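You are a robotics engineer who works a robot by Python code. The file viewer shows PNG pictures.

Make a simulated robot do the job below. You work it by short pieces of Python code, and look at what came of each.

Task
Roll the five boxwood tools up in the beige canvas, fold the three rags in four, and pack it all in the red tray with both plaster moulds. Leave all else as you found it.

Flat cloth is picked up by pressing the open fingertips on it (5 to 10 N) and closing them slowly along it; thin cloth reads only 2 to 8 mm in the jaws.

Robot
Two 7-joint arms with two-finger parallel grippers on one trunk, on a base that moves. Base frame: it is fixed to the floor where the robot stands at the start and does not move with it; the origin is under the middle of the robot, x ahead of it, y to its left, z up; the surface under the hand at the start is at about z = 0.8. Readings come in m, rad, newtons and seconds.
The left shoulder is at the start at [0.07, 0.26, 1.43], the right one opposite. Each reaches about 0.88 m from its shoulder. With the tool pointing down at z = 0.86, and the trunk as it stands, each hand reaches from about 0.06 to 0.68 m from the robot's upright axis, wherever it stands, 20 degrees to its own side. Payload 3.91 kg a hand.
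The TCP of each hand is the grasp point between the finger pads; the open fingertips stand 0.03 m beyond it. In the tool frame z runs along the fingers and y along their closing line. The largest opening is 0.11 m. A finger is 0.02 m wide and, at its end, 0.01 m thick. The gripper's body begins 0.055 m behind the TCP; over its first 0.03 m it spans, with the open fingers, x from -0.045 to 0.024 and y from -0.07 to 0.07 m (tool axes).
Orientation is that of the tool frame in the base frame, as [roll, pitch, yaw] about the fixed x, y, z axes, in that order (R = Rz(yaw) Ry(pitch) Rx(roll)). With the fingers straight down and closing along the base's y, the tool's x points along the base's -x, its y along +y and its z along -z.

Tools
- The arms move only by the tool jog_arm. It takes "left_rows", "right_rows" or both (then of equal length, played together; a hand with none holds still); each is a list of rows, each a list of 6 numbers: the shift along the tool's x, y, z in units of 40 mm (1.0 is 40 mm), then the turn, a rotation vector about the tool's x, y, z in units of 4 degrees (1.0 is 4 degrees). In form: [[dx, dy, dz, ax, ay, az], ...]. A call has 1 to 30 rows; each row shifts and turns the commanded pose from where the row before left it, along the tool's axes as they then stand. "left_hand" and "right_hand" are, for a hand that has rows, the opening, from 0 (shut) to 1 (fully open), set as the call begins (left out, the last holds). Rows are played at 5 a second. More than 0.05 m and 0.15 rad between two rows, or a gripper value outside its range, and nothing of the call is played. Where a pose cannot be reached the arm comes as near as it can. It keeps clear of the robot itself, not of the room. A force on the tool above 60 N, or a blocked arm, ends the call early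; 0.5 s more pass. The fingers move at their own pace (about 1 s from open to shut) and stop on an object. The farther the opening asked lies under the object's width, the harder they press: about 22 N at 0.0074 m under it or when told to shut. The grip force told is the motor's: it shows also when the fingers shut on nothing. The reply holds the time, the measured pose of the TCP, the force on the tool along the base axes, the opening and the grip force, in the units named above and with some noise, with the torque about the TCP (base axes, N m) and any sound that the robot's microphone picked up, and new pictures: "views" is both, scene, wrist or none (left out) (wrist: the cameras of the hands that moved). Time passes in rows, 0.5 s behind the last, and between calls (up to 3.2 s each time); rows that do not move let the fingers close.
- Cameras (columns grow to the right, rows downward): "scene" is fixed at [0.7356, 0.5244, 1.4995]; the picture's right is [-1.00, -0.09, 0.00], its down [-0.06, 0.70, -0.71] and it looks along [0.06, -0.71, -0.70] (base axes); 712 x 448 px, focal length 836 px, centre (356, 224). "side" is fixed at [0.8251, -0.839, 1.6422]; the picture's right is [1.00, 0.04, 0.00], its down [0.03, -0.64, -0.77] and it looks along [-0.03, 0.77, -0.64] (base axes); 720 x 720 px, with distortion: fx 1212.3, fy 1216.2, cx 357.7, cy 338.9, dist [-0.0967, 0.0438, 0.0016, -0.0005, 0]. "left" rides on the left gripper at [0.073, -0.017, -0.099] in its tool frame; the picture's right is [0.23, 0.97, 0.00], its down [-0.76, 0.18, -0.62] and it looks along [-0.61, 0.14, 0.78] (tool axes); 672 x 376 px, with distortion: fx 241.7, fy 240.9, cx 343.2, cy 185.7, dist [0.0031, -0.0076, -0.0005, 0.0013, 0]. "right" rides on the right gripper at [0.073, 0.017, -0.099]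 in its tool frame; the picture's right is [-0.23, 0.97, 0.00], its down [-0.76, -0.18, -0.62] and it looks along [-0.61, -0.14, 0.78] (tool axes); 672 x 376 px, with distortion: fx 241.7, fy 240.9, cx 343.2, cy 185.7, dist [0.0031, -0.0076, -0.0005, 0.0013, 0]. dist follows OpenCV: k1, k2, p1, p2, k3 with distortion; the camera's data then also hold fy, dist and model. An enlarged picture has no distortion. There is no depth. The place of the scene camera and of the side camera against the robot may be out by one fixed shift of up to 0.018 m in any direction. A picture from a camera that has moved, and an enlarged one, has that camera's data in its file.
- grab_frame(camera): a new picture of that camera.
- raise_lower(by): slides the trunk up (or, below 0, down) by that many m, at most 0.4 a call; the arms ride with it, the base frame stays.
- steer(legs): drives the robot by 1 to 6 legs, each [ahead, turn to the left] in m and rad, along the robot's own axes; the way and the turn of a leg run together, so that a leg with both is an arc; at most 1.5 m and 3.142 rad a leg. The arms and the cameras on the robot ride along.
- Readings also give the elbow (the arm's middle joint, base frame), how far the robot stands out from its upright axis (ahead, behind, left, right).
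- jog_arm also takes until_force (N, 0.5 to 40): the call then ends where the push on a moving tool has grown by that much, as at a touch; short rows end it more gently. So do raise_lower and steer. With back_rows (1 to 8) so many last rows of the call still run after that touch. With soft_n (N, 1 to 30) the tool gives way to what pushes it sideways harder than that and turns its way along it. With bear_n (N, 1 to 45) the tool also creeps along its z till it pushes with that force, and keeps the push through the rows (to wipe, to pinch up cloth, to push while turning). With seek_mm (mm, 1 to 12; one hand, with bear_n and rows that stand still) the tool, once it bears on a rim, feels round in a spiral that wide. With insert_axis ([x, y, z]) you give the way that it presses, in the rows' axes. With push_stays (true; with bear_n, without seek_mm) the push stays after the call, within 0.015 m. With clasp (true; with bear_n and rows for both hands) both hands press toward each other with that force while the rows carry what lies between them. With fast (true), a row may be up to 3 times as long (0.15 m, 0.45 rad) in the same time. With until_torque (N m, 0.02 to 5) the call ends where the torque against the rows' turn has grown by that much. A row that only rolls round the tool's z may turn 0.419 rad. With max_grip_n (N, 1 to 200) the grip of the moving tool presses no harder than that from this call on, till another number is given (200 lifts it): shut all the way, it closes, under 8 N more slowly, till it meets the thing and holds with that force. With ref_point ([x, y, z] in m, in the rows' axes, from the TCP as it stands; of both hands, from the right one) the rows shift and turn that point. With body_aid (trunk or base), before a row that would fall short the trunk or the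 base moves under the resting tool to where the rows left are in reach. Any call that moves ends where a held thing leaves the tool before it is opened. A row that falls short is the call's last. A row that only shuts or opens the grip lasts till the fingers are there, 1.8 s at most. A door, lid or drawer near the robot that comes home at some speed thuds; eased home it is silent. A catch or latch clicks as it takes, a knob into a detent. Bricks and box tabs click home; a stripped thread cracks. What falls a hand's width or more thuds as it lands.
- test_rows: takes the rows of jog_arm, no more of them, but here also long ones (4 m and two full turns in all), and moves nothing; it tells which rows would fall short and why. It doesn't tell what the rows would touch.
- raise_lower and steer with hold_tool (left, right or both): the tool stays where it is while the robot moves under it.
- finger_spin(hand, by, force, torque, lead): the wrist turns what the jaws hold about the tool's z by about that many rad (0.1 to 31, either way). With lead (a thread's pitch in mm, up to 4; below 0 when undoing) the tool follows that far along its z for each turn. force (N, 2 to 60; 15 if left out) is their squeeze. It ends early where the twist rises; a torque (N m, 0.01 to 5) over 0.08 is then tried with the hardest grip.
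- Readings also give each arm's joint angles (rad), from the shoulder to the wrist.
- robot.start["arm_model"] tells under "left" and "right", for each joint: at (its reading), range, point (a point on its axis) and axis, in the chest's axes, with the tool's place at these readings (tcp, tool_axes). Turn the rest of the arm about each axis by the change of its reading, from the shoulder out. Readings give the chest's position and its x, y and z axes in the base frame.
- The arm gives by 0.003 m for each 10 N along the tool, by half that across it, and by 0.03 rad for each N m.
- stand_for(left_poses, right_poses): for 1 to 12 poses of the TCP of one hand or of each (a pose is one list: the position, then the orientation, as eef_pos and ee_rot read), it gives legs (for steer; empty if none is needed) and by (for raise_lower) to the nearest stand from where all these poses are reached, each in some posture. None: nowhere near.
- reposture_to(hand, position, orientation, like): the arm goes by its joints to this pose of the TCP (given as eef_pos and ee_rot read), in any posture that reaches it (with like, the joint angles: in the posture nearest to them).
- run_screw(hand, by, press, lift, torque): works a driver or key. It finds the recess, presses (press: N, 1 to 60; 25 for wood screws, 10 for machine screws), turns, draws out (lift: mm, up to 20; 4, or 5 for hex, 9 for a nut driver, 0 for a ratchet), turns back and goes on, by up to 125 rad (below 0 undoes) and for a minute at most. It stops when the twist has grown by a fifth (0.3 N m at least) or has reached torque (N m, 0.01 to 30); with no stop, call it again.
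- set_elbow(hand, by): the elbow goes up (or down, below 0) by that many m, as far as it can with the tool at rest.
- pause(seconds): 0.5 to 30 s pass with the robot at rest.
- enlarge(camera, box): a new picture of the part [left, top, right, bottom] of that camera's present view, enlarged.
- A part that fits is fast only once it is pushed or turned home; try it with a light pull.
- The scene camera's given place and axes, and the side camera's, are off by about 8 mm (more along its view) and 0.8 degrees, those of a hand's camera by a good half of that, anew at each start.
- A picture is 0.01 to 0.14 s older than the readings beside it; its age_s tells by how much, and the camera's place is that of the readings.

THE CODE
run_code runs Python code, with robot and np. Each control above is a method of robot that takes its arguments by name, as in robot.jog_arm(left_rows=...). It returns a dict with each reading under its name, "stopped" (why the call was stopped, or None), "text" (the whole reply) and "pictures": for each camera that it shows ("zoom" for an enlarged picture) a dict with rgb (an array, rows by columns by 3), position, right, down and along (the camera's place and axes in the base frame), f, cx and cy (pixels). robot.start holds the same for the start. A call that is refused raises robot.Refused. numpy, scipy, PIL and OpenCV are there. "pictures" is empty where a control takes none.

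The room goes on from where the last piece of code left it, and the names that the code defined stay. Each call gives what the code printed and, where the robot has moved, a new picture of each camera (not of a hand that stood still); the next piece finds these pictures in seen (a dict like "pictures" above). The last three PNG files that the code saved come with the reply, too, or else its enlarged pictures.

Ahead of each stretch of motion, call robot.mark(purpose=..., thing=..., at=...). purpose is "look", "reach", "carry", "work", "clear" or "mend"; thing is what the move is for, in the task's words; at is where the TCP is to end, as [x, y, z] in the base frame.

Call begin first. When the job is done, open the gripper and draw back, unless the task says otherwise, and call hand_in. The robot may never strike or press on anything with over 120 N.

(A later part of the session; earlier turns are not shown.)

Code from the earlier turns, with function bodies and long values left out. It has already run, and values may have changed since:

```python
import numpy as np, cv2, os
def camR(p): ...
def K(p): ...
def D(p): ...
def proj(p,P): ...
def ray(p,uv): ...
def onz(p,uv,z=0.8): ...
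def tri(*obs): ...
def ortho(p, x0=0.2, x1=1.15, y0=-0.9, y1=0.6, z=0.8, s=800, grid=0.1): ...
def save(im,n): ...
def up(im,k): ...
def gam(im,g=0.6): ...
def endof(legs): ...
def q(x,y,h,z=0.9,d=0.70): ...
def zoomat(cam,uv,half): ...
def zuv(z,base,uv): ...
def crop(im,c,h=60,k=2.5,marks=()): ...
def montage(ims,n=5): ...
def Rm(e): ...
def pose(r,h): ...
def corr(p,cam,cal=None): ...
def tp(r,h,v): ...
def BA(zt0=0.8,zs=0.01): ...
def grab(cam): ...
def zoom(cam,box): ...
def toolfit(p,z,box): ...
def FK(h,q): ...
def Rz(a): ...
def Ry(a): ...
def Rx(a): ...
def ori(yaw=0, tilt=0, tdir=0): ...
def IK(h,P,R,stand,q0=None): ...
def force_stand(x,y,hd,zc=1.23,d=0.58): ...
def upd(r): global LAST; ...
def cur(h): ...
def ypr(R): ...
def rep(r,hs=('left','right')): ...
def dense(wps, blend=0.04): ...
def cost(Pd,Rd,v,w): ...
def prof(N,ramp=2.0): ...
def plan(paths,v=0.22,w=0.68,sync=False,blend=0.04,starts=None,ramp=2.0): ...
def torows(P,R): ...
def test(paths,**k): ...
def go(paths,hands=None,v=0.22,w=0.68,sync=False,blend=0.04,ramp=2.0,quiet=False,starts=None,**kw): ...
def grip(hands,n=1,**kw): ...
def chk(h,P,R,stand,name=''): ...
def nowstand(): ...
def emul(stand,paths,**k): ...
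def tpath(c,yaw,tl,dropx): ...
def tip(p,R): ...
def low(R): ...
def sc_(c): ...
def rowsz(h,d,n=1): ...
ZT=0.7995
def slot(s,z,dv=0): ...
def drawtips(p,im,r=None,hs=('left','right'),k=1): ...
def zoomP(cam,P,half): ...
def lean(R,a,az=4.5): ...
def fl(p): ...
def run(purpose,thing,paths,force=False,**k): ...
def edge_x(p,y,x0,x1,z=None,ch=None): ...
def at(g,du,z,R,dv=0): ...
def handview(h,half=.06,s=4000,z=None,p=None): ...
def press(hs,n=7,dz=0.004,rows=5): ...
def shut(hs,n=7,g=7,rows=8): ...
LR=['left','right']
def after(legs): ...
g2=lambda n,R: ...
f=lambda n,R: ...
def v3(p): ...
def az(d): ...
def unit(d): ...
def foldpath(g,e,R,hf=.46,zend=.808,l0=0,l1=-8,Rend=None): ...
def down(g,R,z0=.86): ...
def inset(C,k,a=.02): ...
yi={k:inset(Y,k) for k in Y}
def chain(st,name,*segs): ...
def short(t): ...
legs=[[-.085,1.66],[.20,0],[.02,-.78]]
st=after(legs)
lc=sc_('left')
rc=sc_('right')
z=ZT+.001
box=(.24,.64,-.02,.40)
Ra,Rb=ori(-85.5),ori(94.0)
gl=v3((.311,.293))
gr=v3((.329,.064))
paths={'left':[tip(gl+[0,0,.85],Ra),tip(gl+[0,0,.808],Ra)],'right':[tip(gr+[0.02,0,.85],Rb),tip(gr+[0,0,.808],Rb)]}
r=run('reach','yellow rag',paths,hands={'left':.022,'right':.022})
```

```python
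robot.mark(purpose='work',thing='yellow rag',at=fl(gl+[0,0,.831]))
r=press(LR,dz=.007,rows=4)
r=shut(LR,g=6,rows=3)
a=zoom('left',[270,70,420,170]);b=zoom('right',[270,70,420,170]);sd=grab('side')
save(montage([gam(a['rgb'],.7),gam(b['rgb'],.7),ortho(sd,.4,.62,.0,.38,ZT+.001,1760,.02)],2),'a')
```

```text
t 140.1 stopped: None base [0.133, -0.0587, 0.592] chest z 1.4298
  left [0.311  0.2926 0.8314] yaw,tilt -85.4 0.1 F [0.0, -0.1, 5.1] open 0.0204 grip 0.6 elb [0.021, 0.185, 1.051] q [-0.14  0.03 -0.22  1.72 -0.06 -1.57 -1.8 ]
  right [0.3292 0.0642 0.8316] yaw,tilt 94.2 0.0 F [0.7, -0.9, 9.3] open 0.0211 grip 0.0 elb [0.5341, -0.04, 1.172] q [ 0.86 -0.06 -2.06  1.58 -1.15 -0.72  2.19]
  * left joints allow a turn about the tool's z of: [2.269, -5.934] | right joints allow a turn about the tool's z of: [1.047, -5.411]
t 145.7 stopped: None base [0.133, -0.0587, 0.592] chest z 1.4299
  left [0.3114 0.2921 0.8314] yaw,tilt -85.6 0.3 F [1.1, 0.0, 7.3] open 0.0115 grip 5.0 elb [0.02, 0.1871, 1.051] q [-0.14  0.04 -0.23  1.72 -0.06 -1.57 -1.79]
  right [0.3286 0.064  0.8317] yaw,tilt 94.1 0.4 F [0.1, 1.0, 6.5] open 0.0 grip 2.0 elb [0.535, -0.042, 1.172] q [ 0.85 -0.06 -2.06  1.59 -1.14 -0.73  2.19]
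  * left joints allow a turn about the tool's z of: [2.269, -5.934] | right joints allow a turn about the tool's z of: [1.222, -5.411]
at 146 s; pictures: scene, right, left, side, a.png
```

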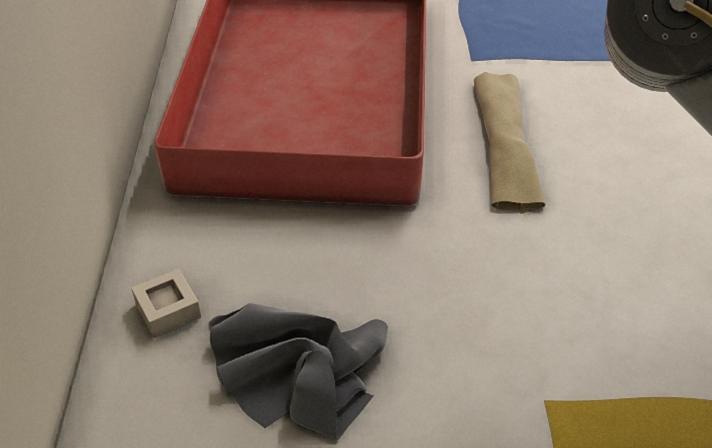

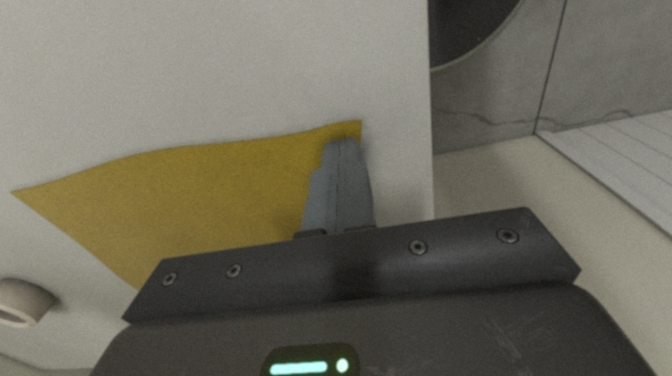

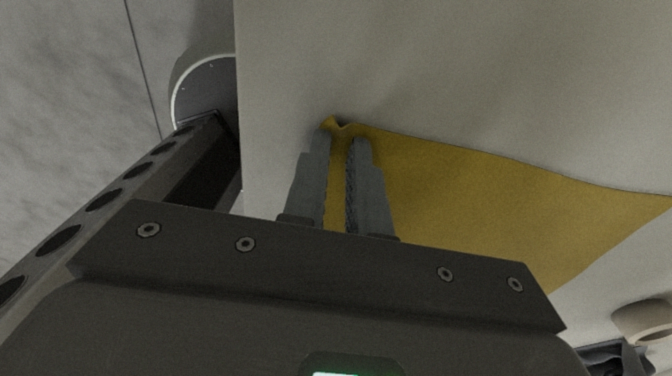

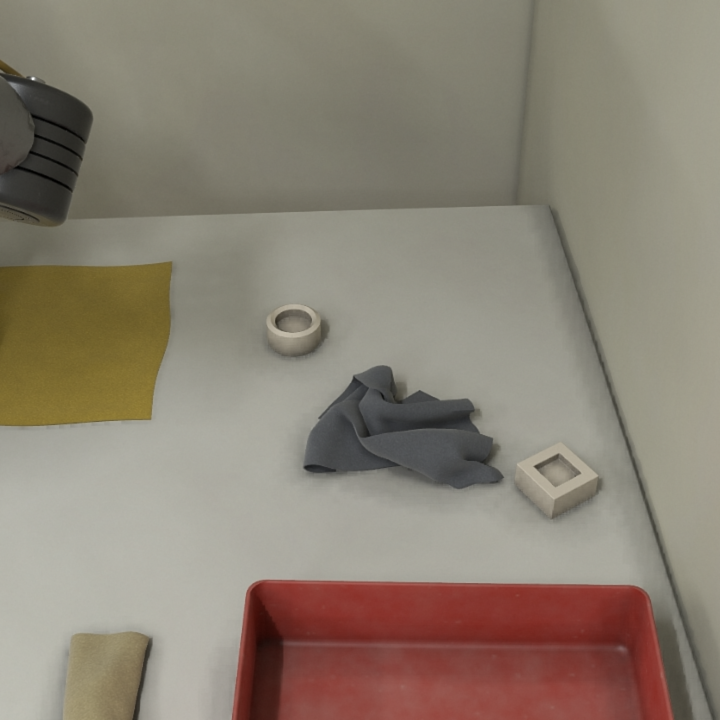

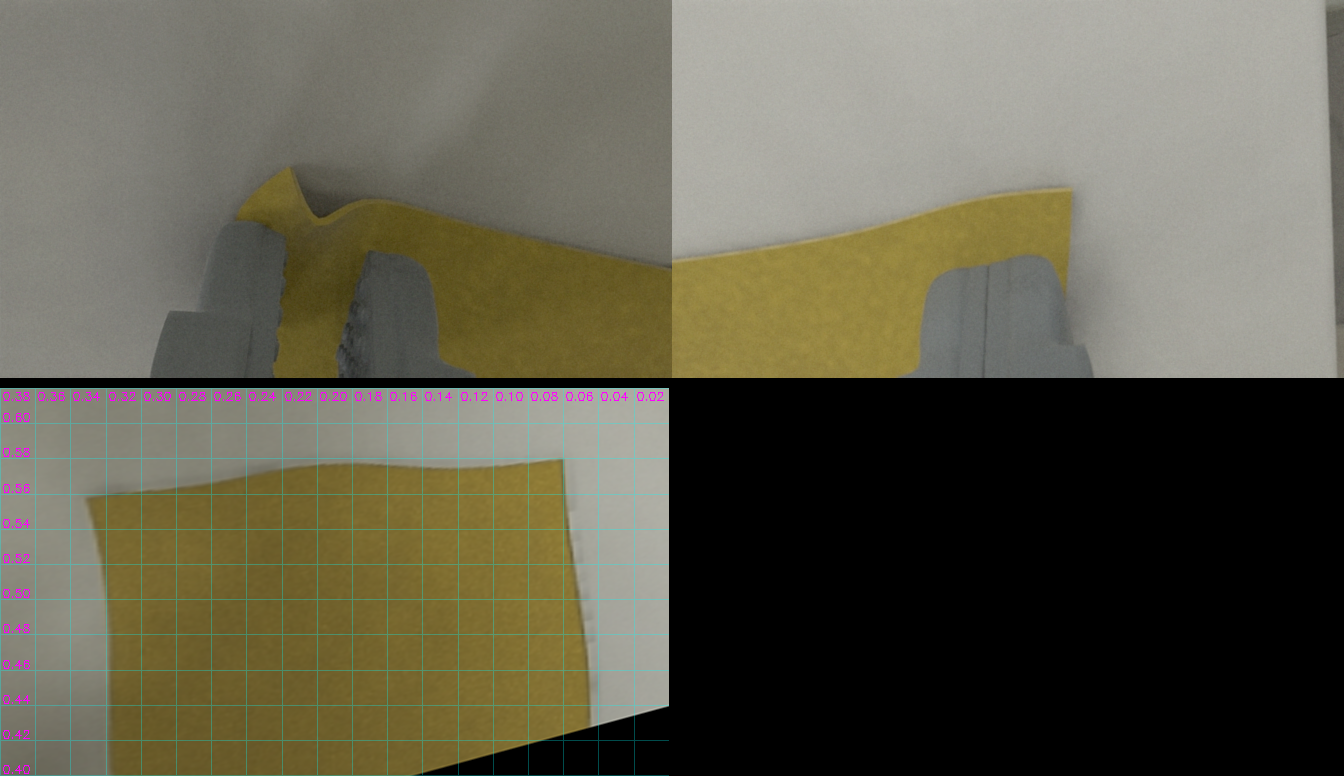

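```python
robot.mark(purpose='mend',thing='yellow rag',at=fl(gr+[0,0,.831]))
r=shut(['left'],g=14,rows=3)
r=upd(robot.jog_arm(right_rows=rowsz('right',[0,0,.008],1)));
r=grip({'right':.03})
a=zoom('left',[270,70,420,170])
save(montage([gam(a['rgb'],.7),handview('right',.04,6000)],2),'a')
```

```text
t 146.5 stopped: None base [0.133, -0.0587, 0.592] chest z 1.43
  left [0.3112 0.292  0.8313] yaw,tilt -85.8 0.2 F [1.2, -2.0, 8.7] open 0.0092 grip 12.7 elb [0.02, 0.1871, 1.051] q [-0.14  0.04 -0.23  1.72 -0.06 -1.57 -1.8 ]
  * left joints allow a turn about the tool's z of: [2.269, -5.934]
t 147.9 stopped: None base [0.133, -0.0587, 0.592] chest z 1.4299
  right [0.3292 0.0633 0.8373] yaw,tilt 94.0 0.3 F [-0.3, 0.2, 0.6] open 0.03 grip 0.1 elb [0.5361, -0.041, 1.174] q [ 0.86 -0.06 -2.05  1.61 -1.16 -0.73  2.21]
  * right joints allow a turn about the tool's z of: [1.047, -5.411]
at 148 s; pictures: scene, right, side, a.png
```

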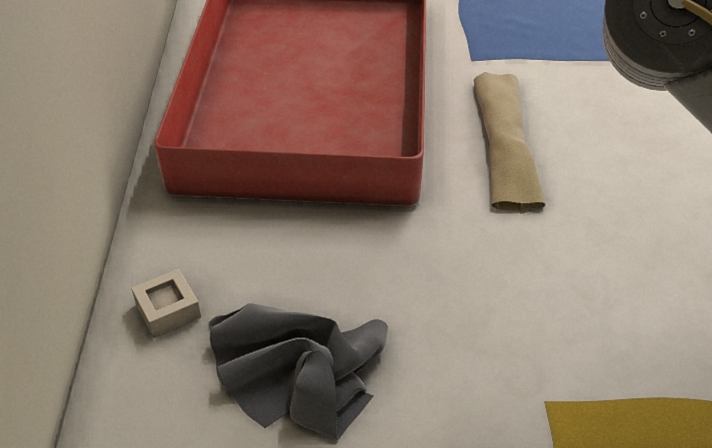

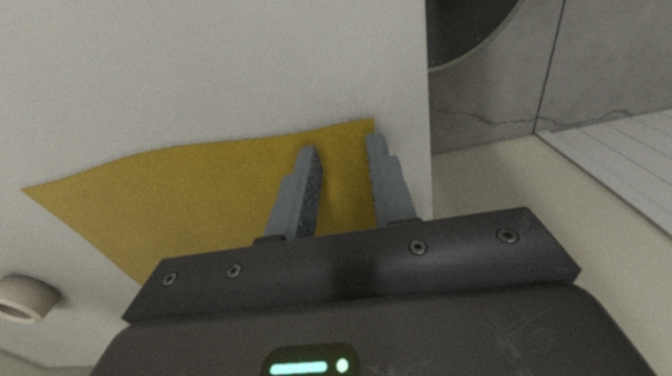

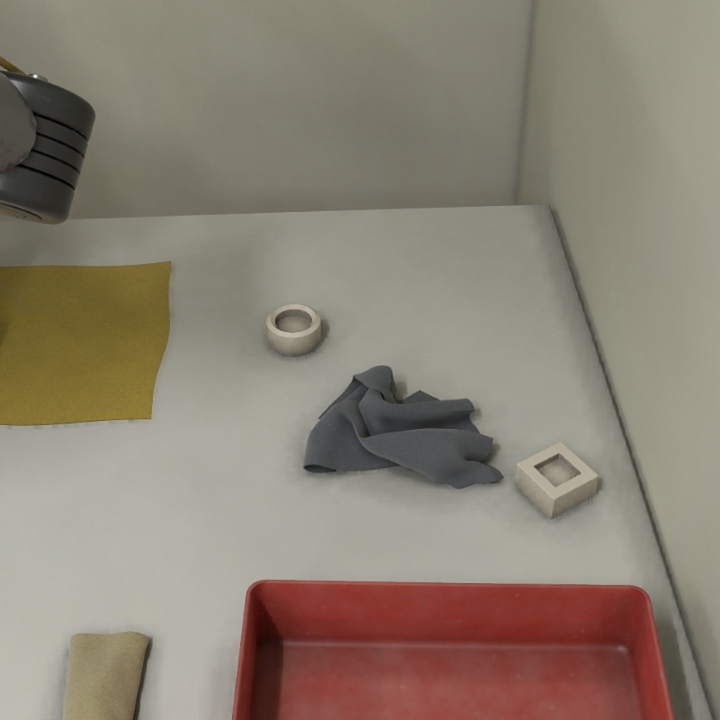

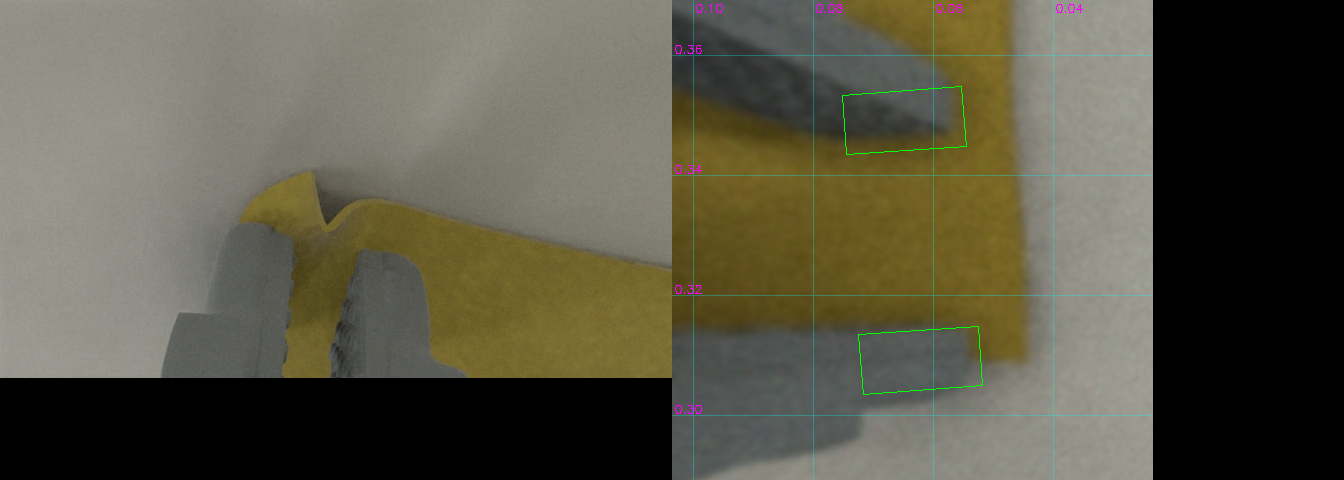

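```python
robot.mark(purpose='mend',thing='yellow rag',at=fl(gl+[0,0,.838]))
r=upd(robot.jog_arm(left_rows=rowsz('left',[0,0,.008],1),left_hand=.014/.11))
r=upd(robot.jog_arm(left_rows=rowsz('left',[.003,0,0],1),right_rows=rowsz('right',[.002,.001,0],1),left_hand=.034/.11,right_hand=.034/.11));rep(r)
save(montage([handview('left',.04,6000),handview('right',.04,6000)],2),'a')
```

```text
t 149.6 stopped: None base [0.133, -0.0587, 0.592] chest z 1.4299
  left [0.3136 0.2925 0.8366] yaw,tilt -85.3 0.2 F [0.0, -0.2, 0.1] open 0.034 grip 0.1 elb [0.022, 0.187, 1.051] q [-0.14  0.04 -0.23  1.74 -0.06 -1.59 -1.79]
  right [0.3314 0.0642 0.8373] yaw,tilt 94.0 0.3 F [-0.2, 0.2, 0.2] open 0.034 grip 0.0 elb [0.5381, -0.042, 1.174] q [ 0.86 -0.05 -2.05  1.61 -1.16 -0.72  2.21]
  * left joints allow a turn about the tool's z of: [2.269, -5.934] | right joints allow a turn about the tool's z of: [1.047, -5.411]
at 150 s; pictures: scene, right, left, side, a.png
```

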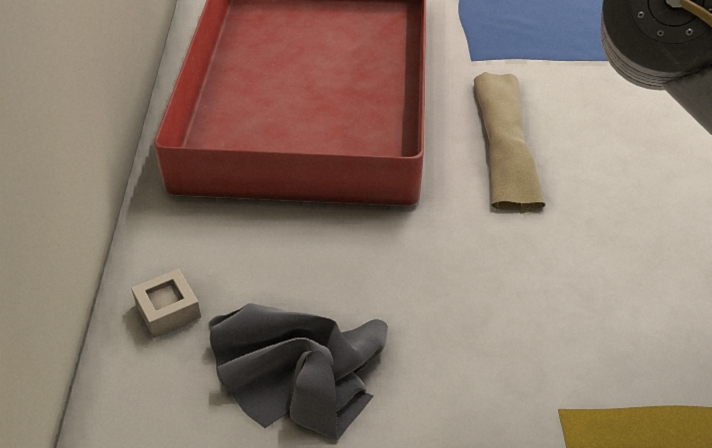

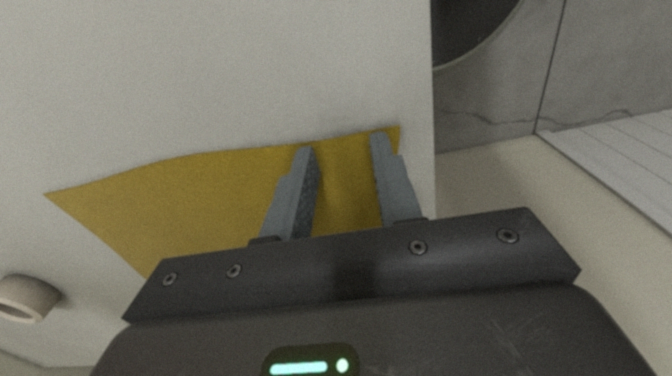

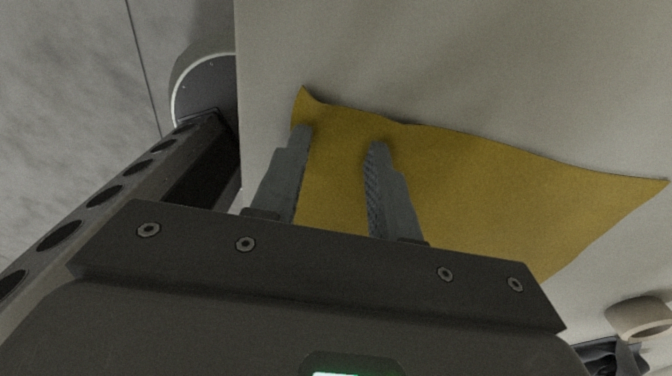

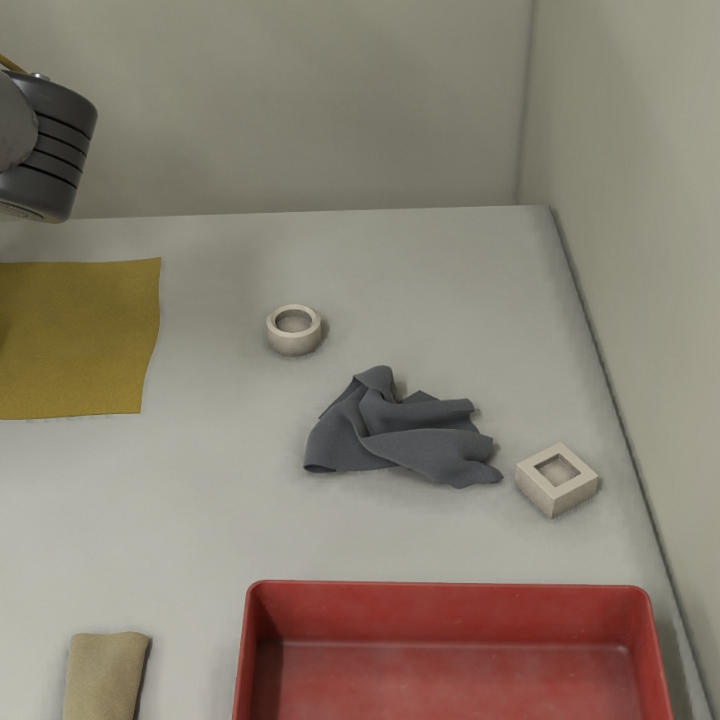

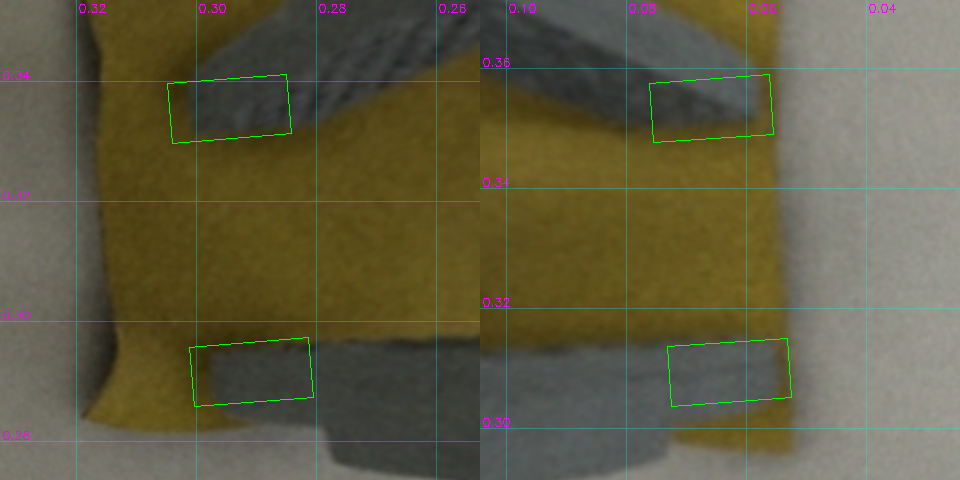

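```python
a=zoom('left',[265,70,425,170]);b=zoom('right',[270,100,420,190])
save(np.vstack([up(gam(a['rgb'],.6),2),up(gam(b['rgb'],.6),2)]),'a')
```

```text
at 150 s; pictures: a.png
```

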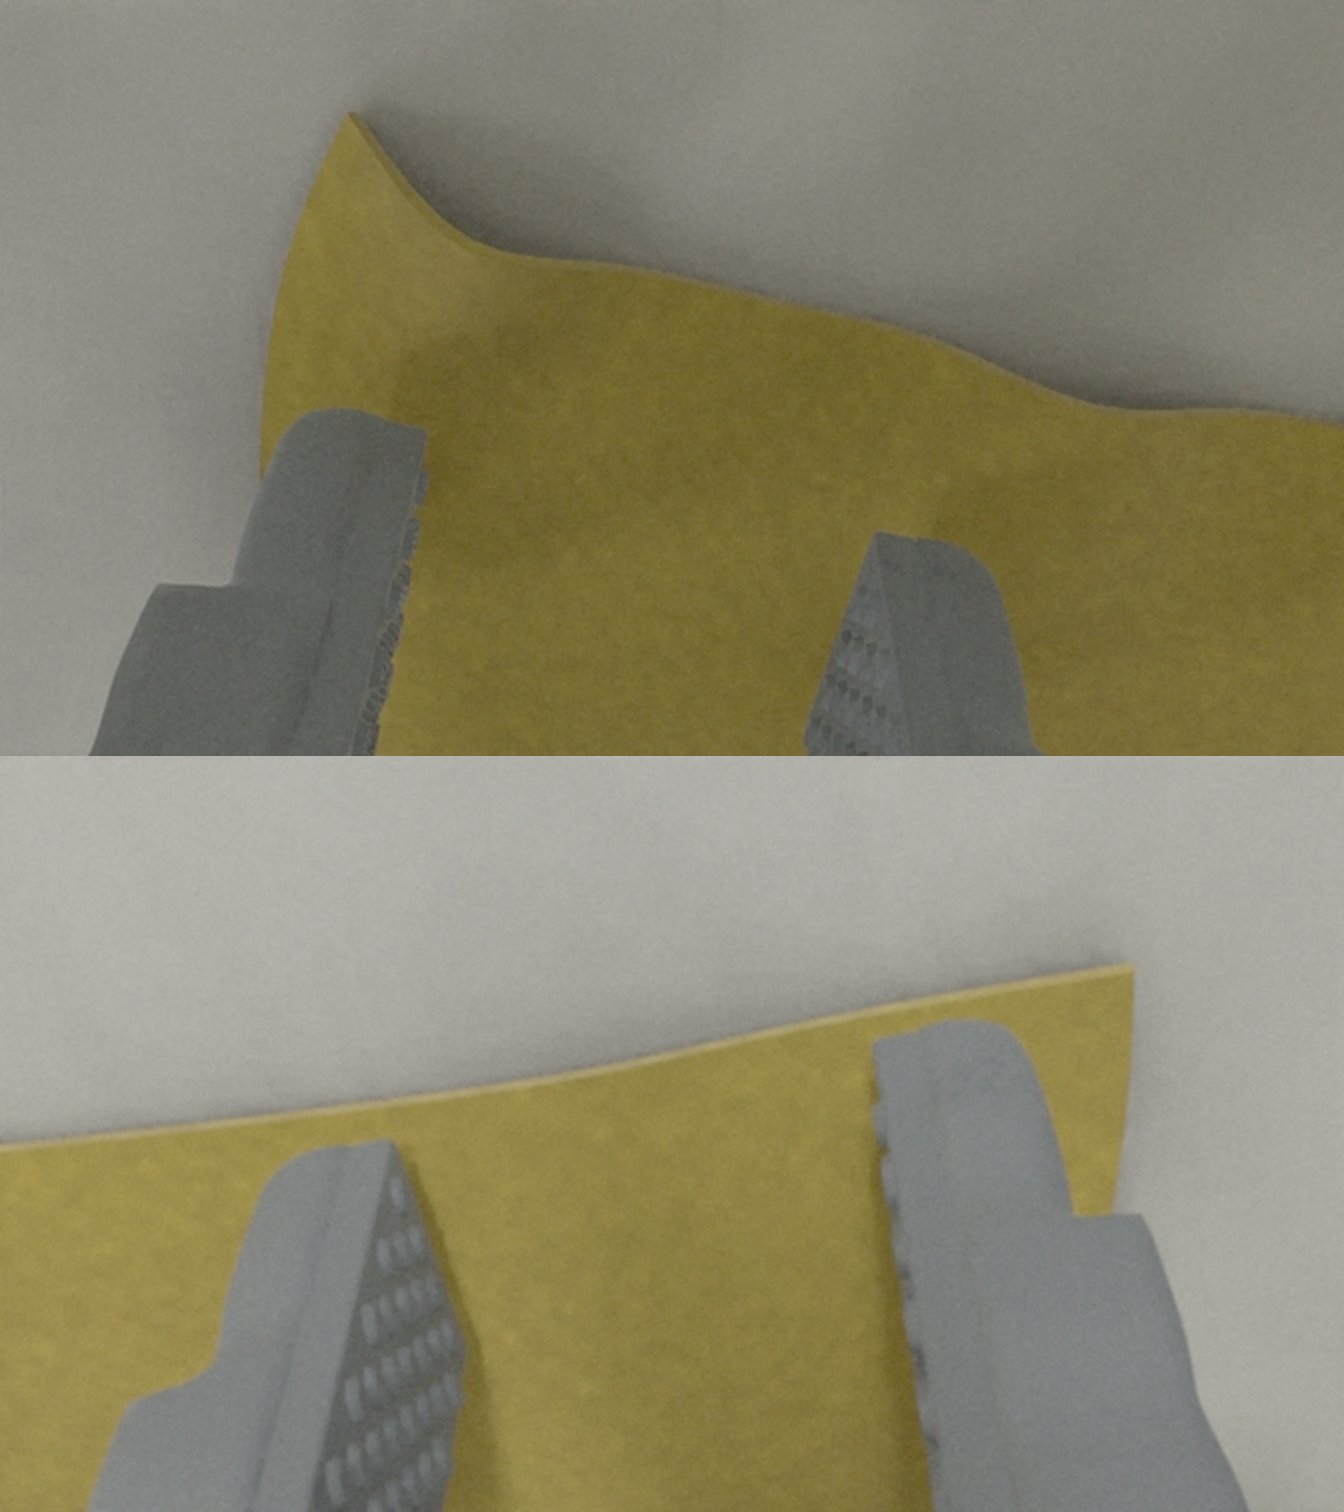

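```python
gl=v3((.304,.297));gr=v3((.3195,.072))
paths={'left':[tip(v3((.3136,.2925))+[0,0,.818],Ra),tip(gl+[0,0,.818],Ra),tip(gl+[0,0,.808],Ra)],'right':[tip(gr+[0,0,.808],Rb)]}
r=run('mend','yellow rag',paths,v=.06,blend=.005,quiet=True)
hv=[handview('left',.04,4500),handview('right',.04,4500)]
robot.mark(purpose='work',thing='yellow rag',at=fl(gl+[0,0,.831]))
r=press(LR,dz=.007,rows=4)
r=shut(LR,g=7.5,rows=3)
a=zoom('left',[270,70,420,170]);b=zoom('right',[270,70,420,170]);sd=grab('side')
save(montage([gam(a['rgb'],.7),gam(b['rgb'],.7),ortho(sd,.4,.62,.0,.38,ZT+.001,1760,.02),montage(hv,2)],2),'a')
```

```text
test 5 rows: every row is in reach
t 152.2 stopped: None base [0.133, -0.0587, 0.592] chest z 1.4298
  left [0.3047 0.2975 0.8314] yaw,tilt -85.8 0.2 F [-0.4, -0.6, 5.7] open 0.034 grip 0.1 elb [0.018, 0.182, 1.051] q [-0.15  0.03 -0.19  1.73 -0.08 -1.58 -1.82]
  right [0.3189 0.0725 0.8316] yaw,tilt 94.0 0.2 F [1.1, -0.3, 9.1] open 0.034 grip 0.0 elb [0.523, -0.034, 1.169] q [ 0.84 -0.09 -2.04  1.55 -1.17 -0.72  2.2 ]
  * left joints allow a turn about the tool's z of: [2.269, -6.109] | right joints allow a turn about the tool's z of: [1.047, -5.411]
t 155.5 stopped: None base [0.133, -0.0587, 0.592] chest z 1.43
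  left [0.3046 0.2975 0.8314] yaw,tilt -85.7 0.3 F [-0.3, -0.3, 7.9] open 0.003 grip 7.4 elb [0.018, 0.181, 1.051] q [-0.16  0.02 -0.18  1.73 -0.09 -1.57 -1.82]
  right [0.3191 0.0726 0.8316] yaw,tilt 93.7 0.3 F [1.1, -0.1, 7.8] open 0.003 grip 6.9 elb [0.523, -0.034, 1.169] q [ 0.84 -0.09 -2.04  1.55 -1.17 -0.73  2.2 ]
  * left joints allow a turn about the tool's z of: [2.269, -6.109] | right joints allow a turn about the tool's z of: [1.047, -5.411]
at 156 s; pictures: scene, right, left, side, a.png
```

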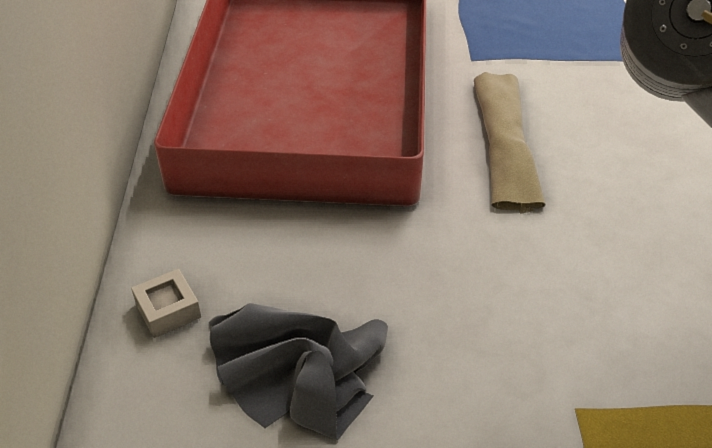

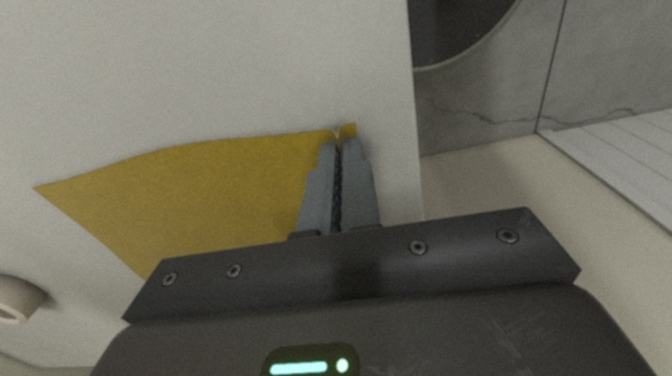

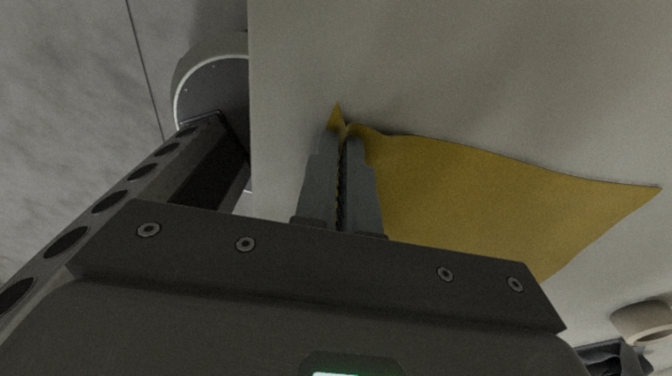

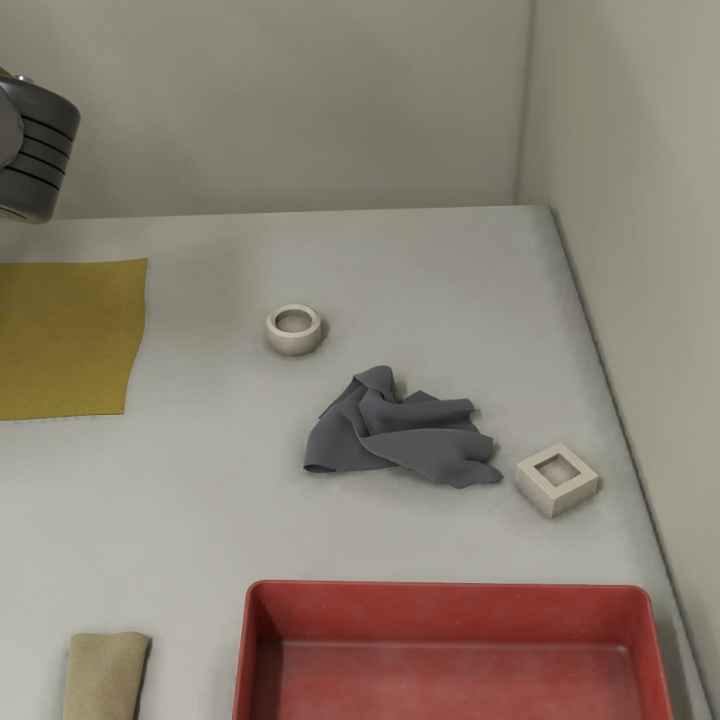

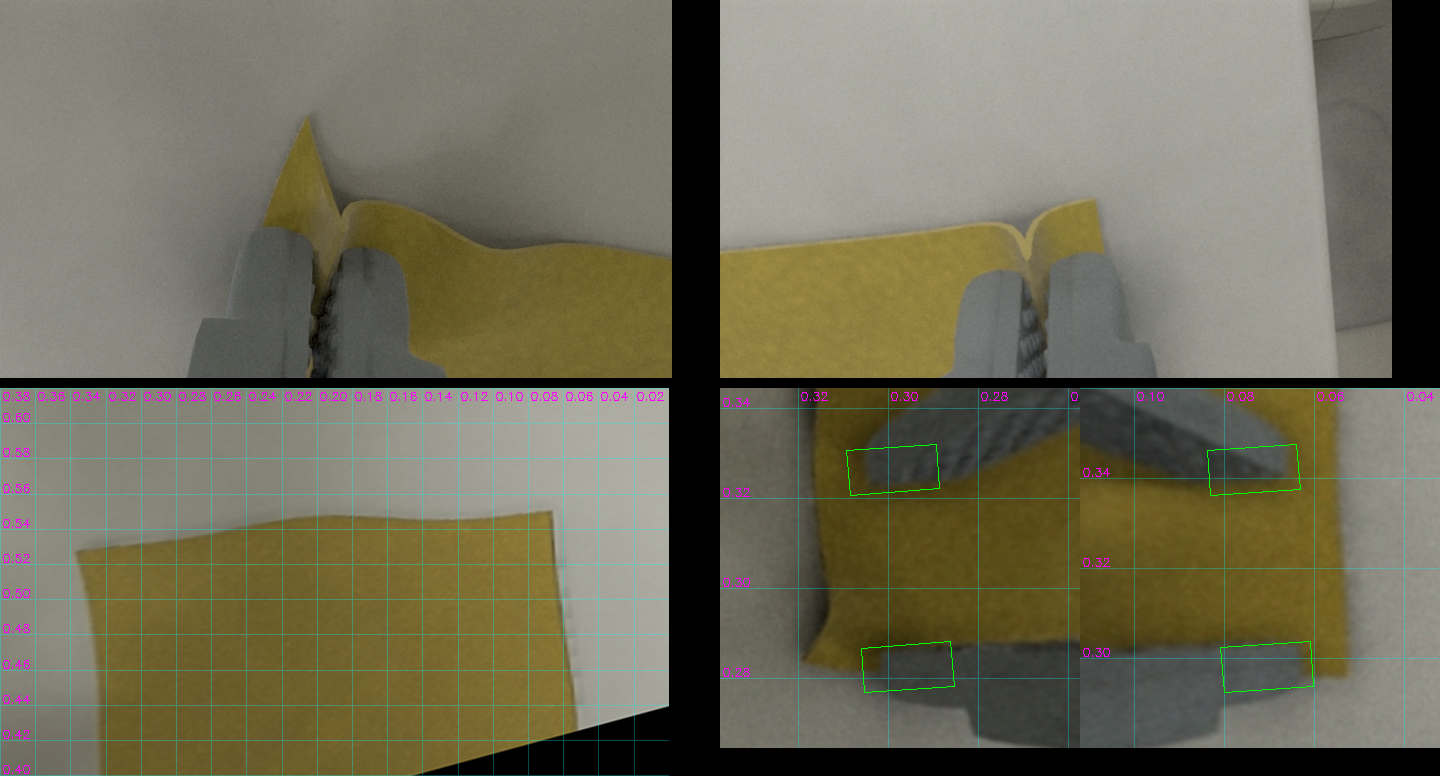

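```python
el=v3((.5135,.312));er=v3((.5315,.087))
paths={'left':foldpath(gl,el,Ra,zend=.81),'right':foldpath(gr,er,Rb,zend=.81)}
r=run('work','yellow rag',paths,sync=True,v=.11,blend=.03)
a=zoom('left',[230,40,450,190]);b=zoom('right',[230,40,450,190]);sd=grab('side')
save(montage([gam(a['rgb'],.7),gam(b['rgb'],.7),ortho(sd,.38,.60,.0,.38,ZT+.001,1760,.02)],2),'a')
```

```text
test 15 rows: every row is in reach
t 158.9 stopped: None base [0.133, -0.0587, 0.592] chest z 1.4303
  left [0.5174 0.3124 0.837 ] yaw,tilt -85.7 8.0 F [0.2, -0.6, 0.4] open 0.003 grip 7.0 elb [0.254, 0.25, 1.119] q [ 0.51 -0.16 -0.33  0.83 -0.06 -1.5  -1.66]
  right [0.5369 0.088  0.8364] yaw,tilt 94.3 8.2 F [-0.2, 0.2, 0.5] open 0.003 grip 7.2 elb [0.628, -0.09, 1.239] q [ 1.07  0.19 -2.    1.29 -0.93 -0.19  1.62]
  * left joints allow a turn about the tool's z of: [2.443, -0.698] | right joints allow a turn about the tool's z of: [1.92, -4.887]
at 159 s; pictures: scene, right, left, side, a.png
```

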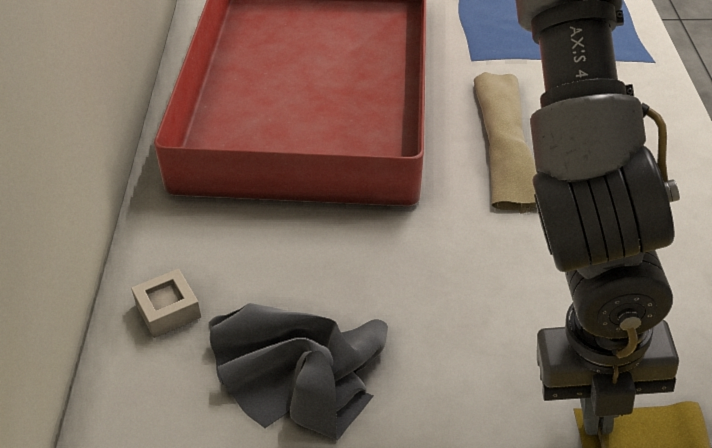

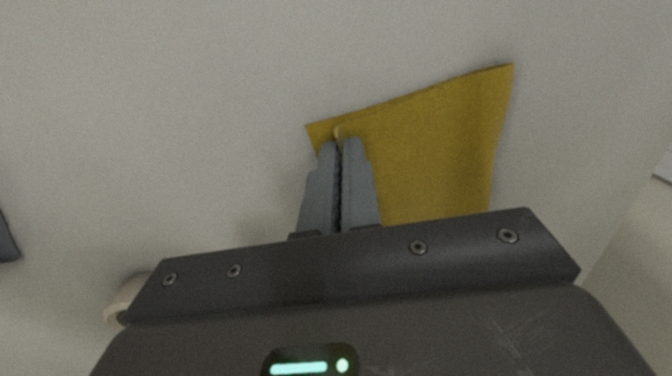

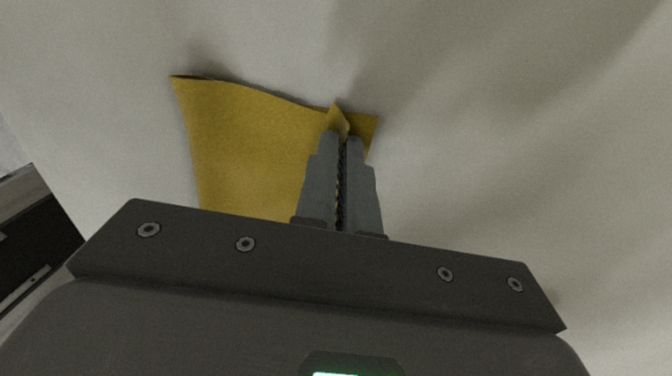

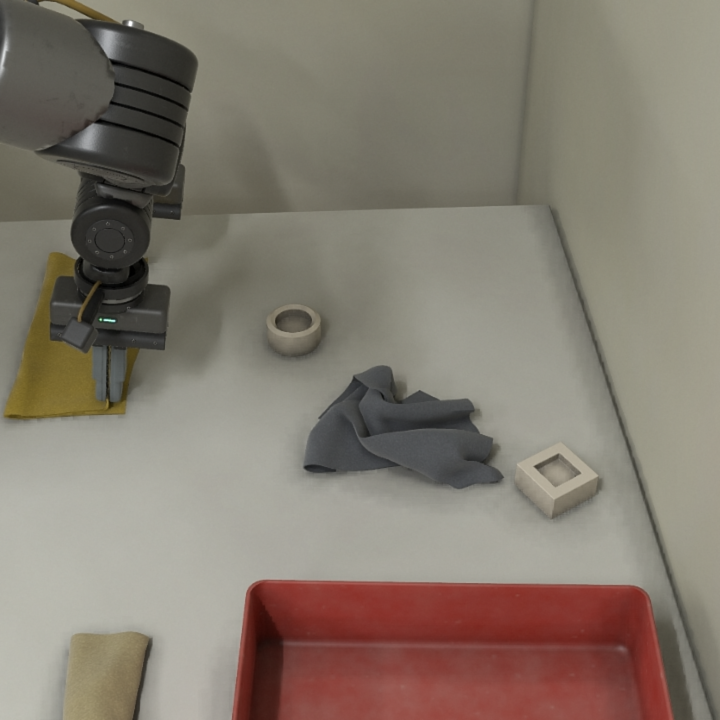

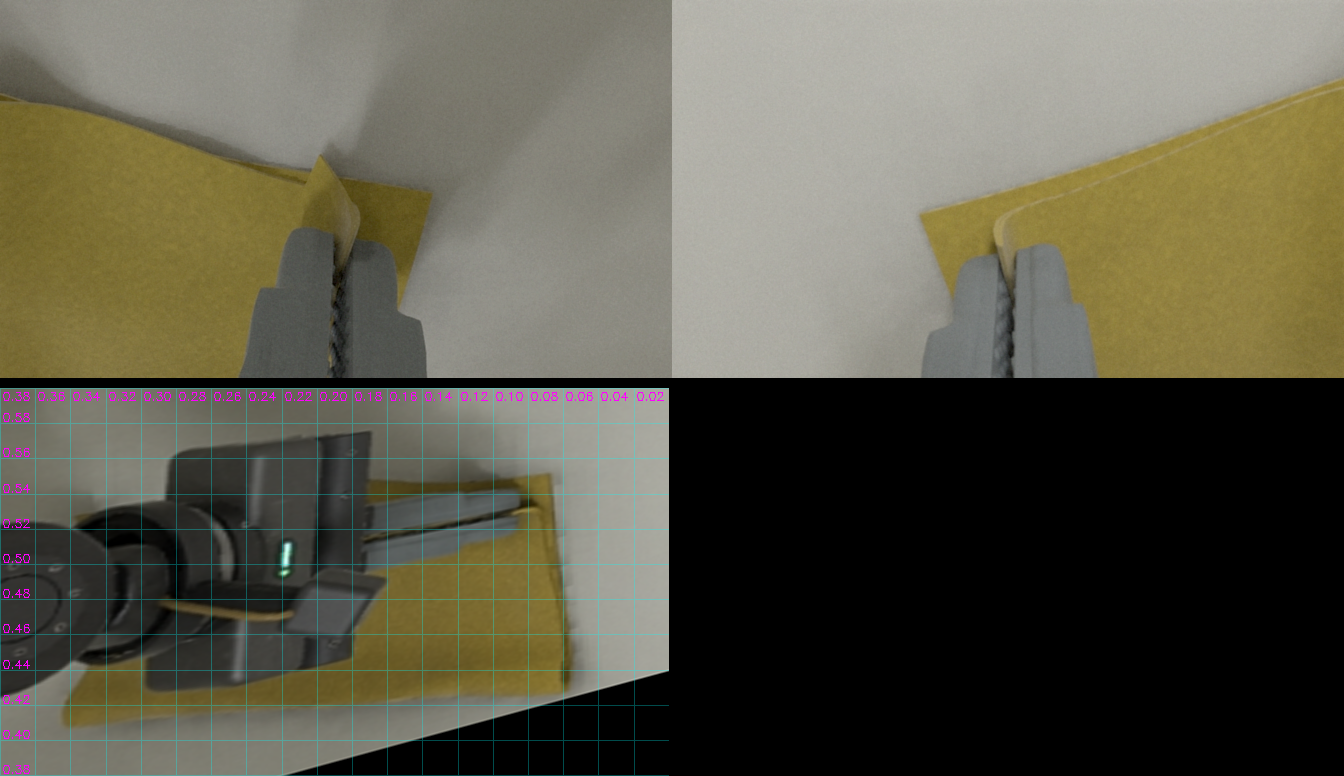

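```python
robot.mark(purpose='clear',thing='yellow rag',at=fl(cur('left')[0]+[0,0,.05]))
r=grip({'left':.034,'right':.034},n=2)
a=zoom('left',[230,40,450,190]);b=zoom('right',[230,40,450,190])
save(montage([gam(a['rgb'],.7),gam(b['rgb'],.7)],2),'a')
```

```text
t 159.9 stopped: None base [0.133, -0.0587, 0.592] chest z 1.4303
  left [0.5174 0.3122 0.8369] yaw,tilt -85.7 7.9 F [0.3, -0.4, 0.1] open 0.0337 grip 0.1 elb [0.254, 0.25, 1.119] q [ 0.5  -0.16 -0.33  0.84 -0.06 -1.5  -1.66]
  right [0.5358 0.0878 0.8363] yaw,tilt 94.3 8.2 F [0.0, -0.2, 0.0] open 0.0337 grip 0.1 elb [0.628, -0.09, 1.238] q [ 1.07  0.19 -2.    1.29 -0.93 -0.19  1.62]
  * left joints allow a turn about the tool's z of: [2.443, -0.698] | right joints allow a turn about the tool's z of: [1.92, -4.887]
at 160 s; pictures: scene, right, left, side, a.png
```

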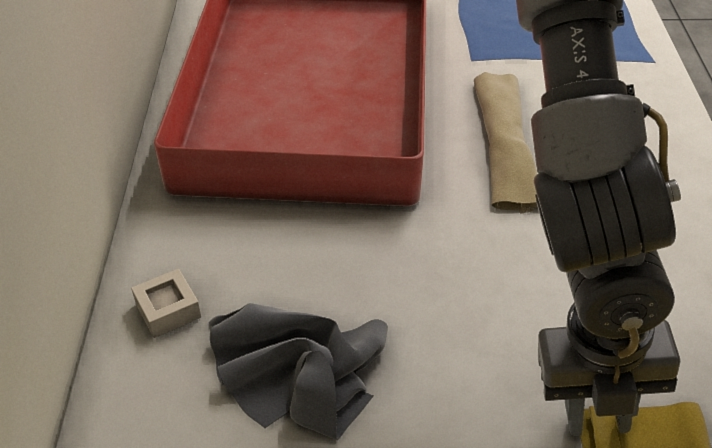

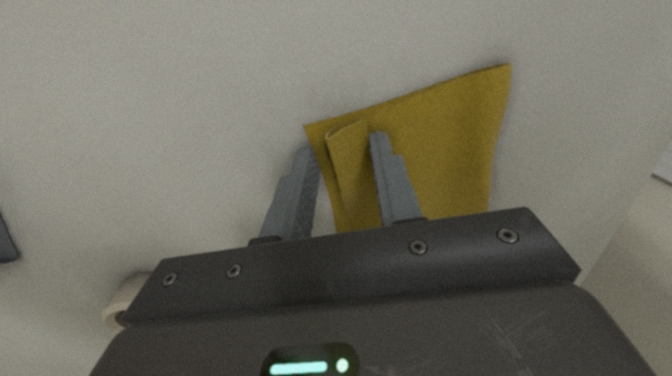

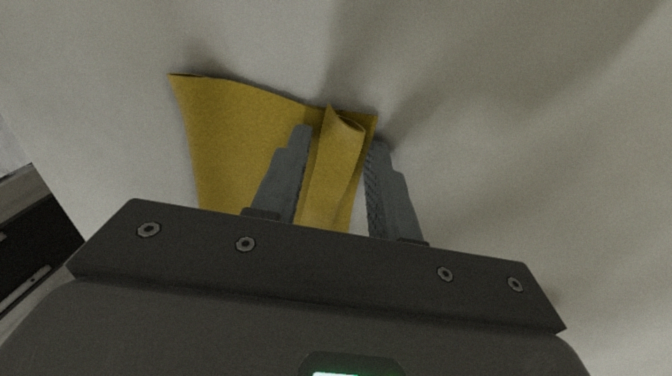

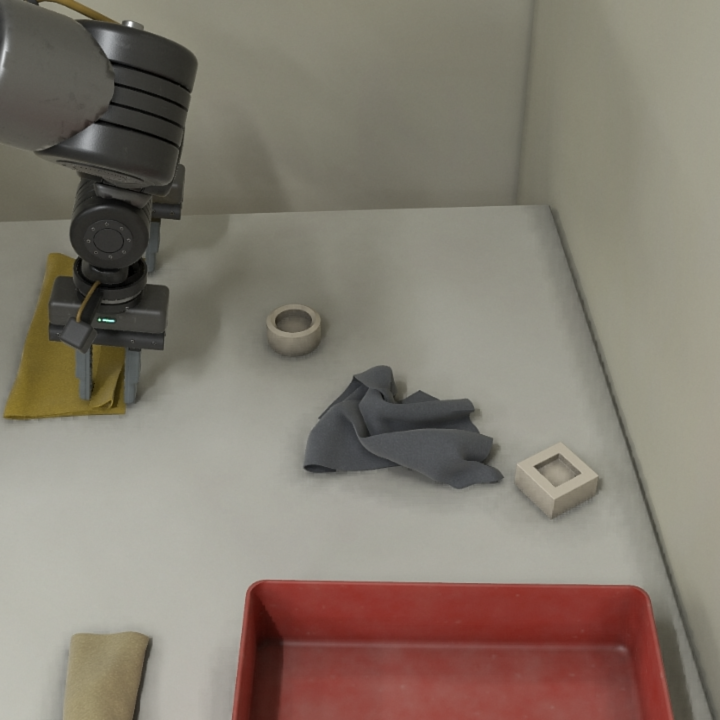

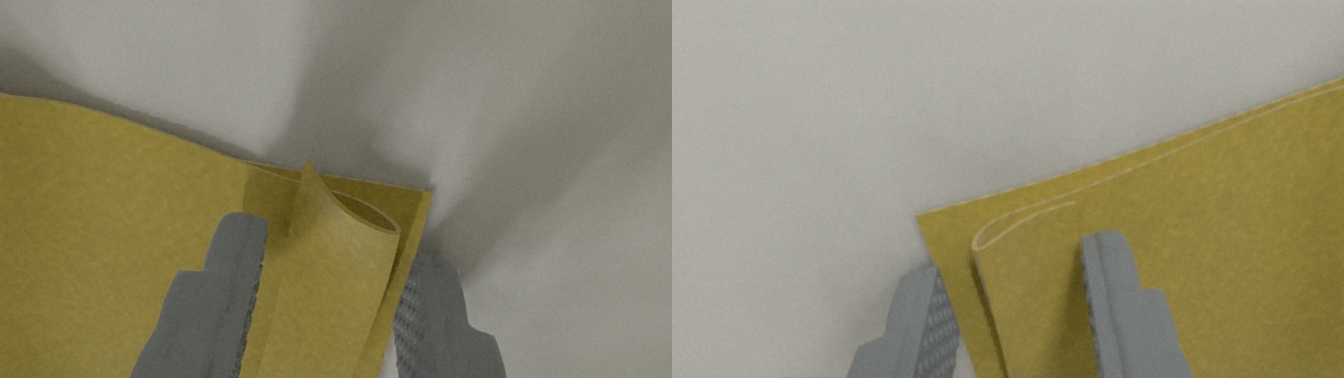

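```python
Pl,Rl=cur('left');Pr,Rr=cur('right');Rc=ori(4)
gc=v3((.482,.198))
paths={'left':[(Pl+[0,0,.04],Rl),tip(gc+[0,.02,.87],ori(-15)),tip(gc+[0,0,.85],Rc)],'right':[(Pr+[0,0,.05],Rr),([.58,-.08,.93],ori(90))]}
test({'left':paths['left']+[tip(gc+[0,0,.803],Rc),tip(gc+[0,0,.955],Rc),tip(gc+[0,.02,.92],Rc),tip(gc+[-.01,.14,.815],Rc)],'right':paths['right']})
r=run('reach','yellow rag',paths,hands={'left':.05})
sd=grab('side');lc=grab('left');sc=grab('scene')
save(montage([ortho(p,.38,.60,.02,.38,ZT+.002,1900,.02) for p in(sd,lc)],2),'a')
```

```text
test 22 rows: every row is in reach
test 15 rows: every row is in reach
t 165.0 stopped: None base [0.133, -0.0587, 0.592] chest z 1.4293
  left [0.4833 0.1976 0.879 ] yaw,tilt 4.2 0.6 F [0.3, 0.0, -0.1] open 0.05 grip 0.1 elb [0.304, 0.34, 1.194] q [ 0.89  0.01 -1.47  1.15 -1.34 -0.65  2.08]
  right [ 0.5804 -0.0796  0.9304] yaw,tilt 90.1 0.5 F [-0.2, 0.1, 0.3] open 0.0337 grip 0.0 elb [0.696, -0.251, 1.312] q [ 1.23  0.67 -2.06  1.98 -1.01 -0.5   1.82]
  * left joints allow a turn about the tool's z of: [5.76, -1.047] | right joints allow a turn about the tool's z of: [1.222, -4.887]
at 165 s; pictures: scene, right, left, side, a.png
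```

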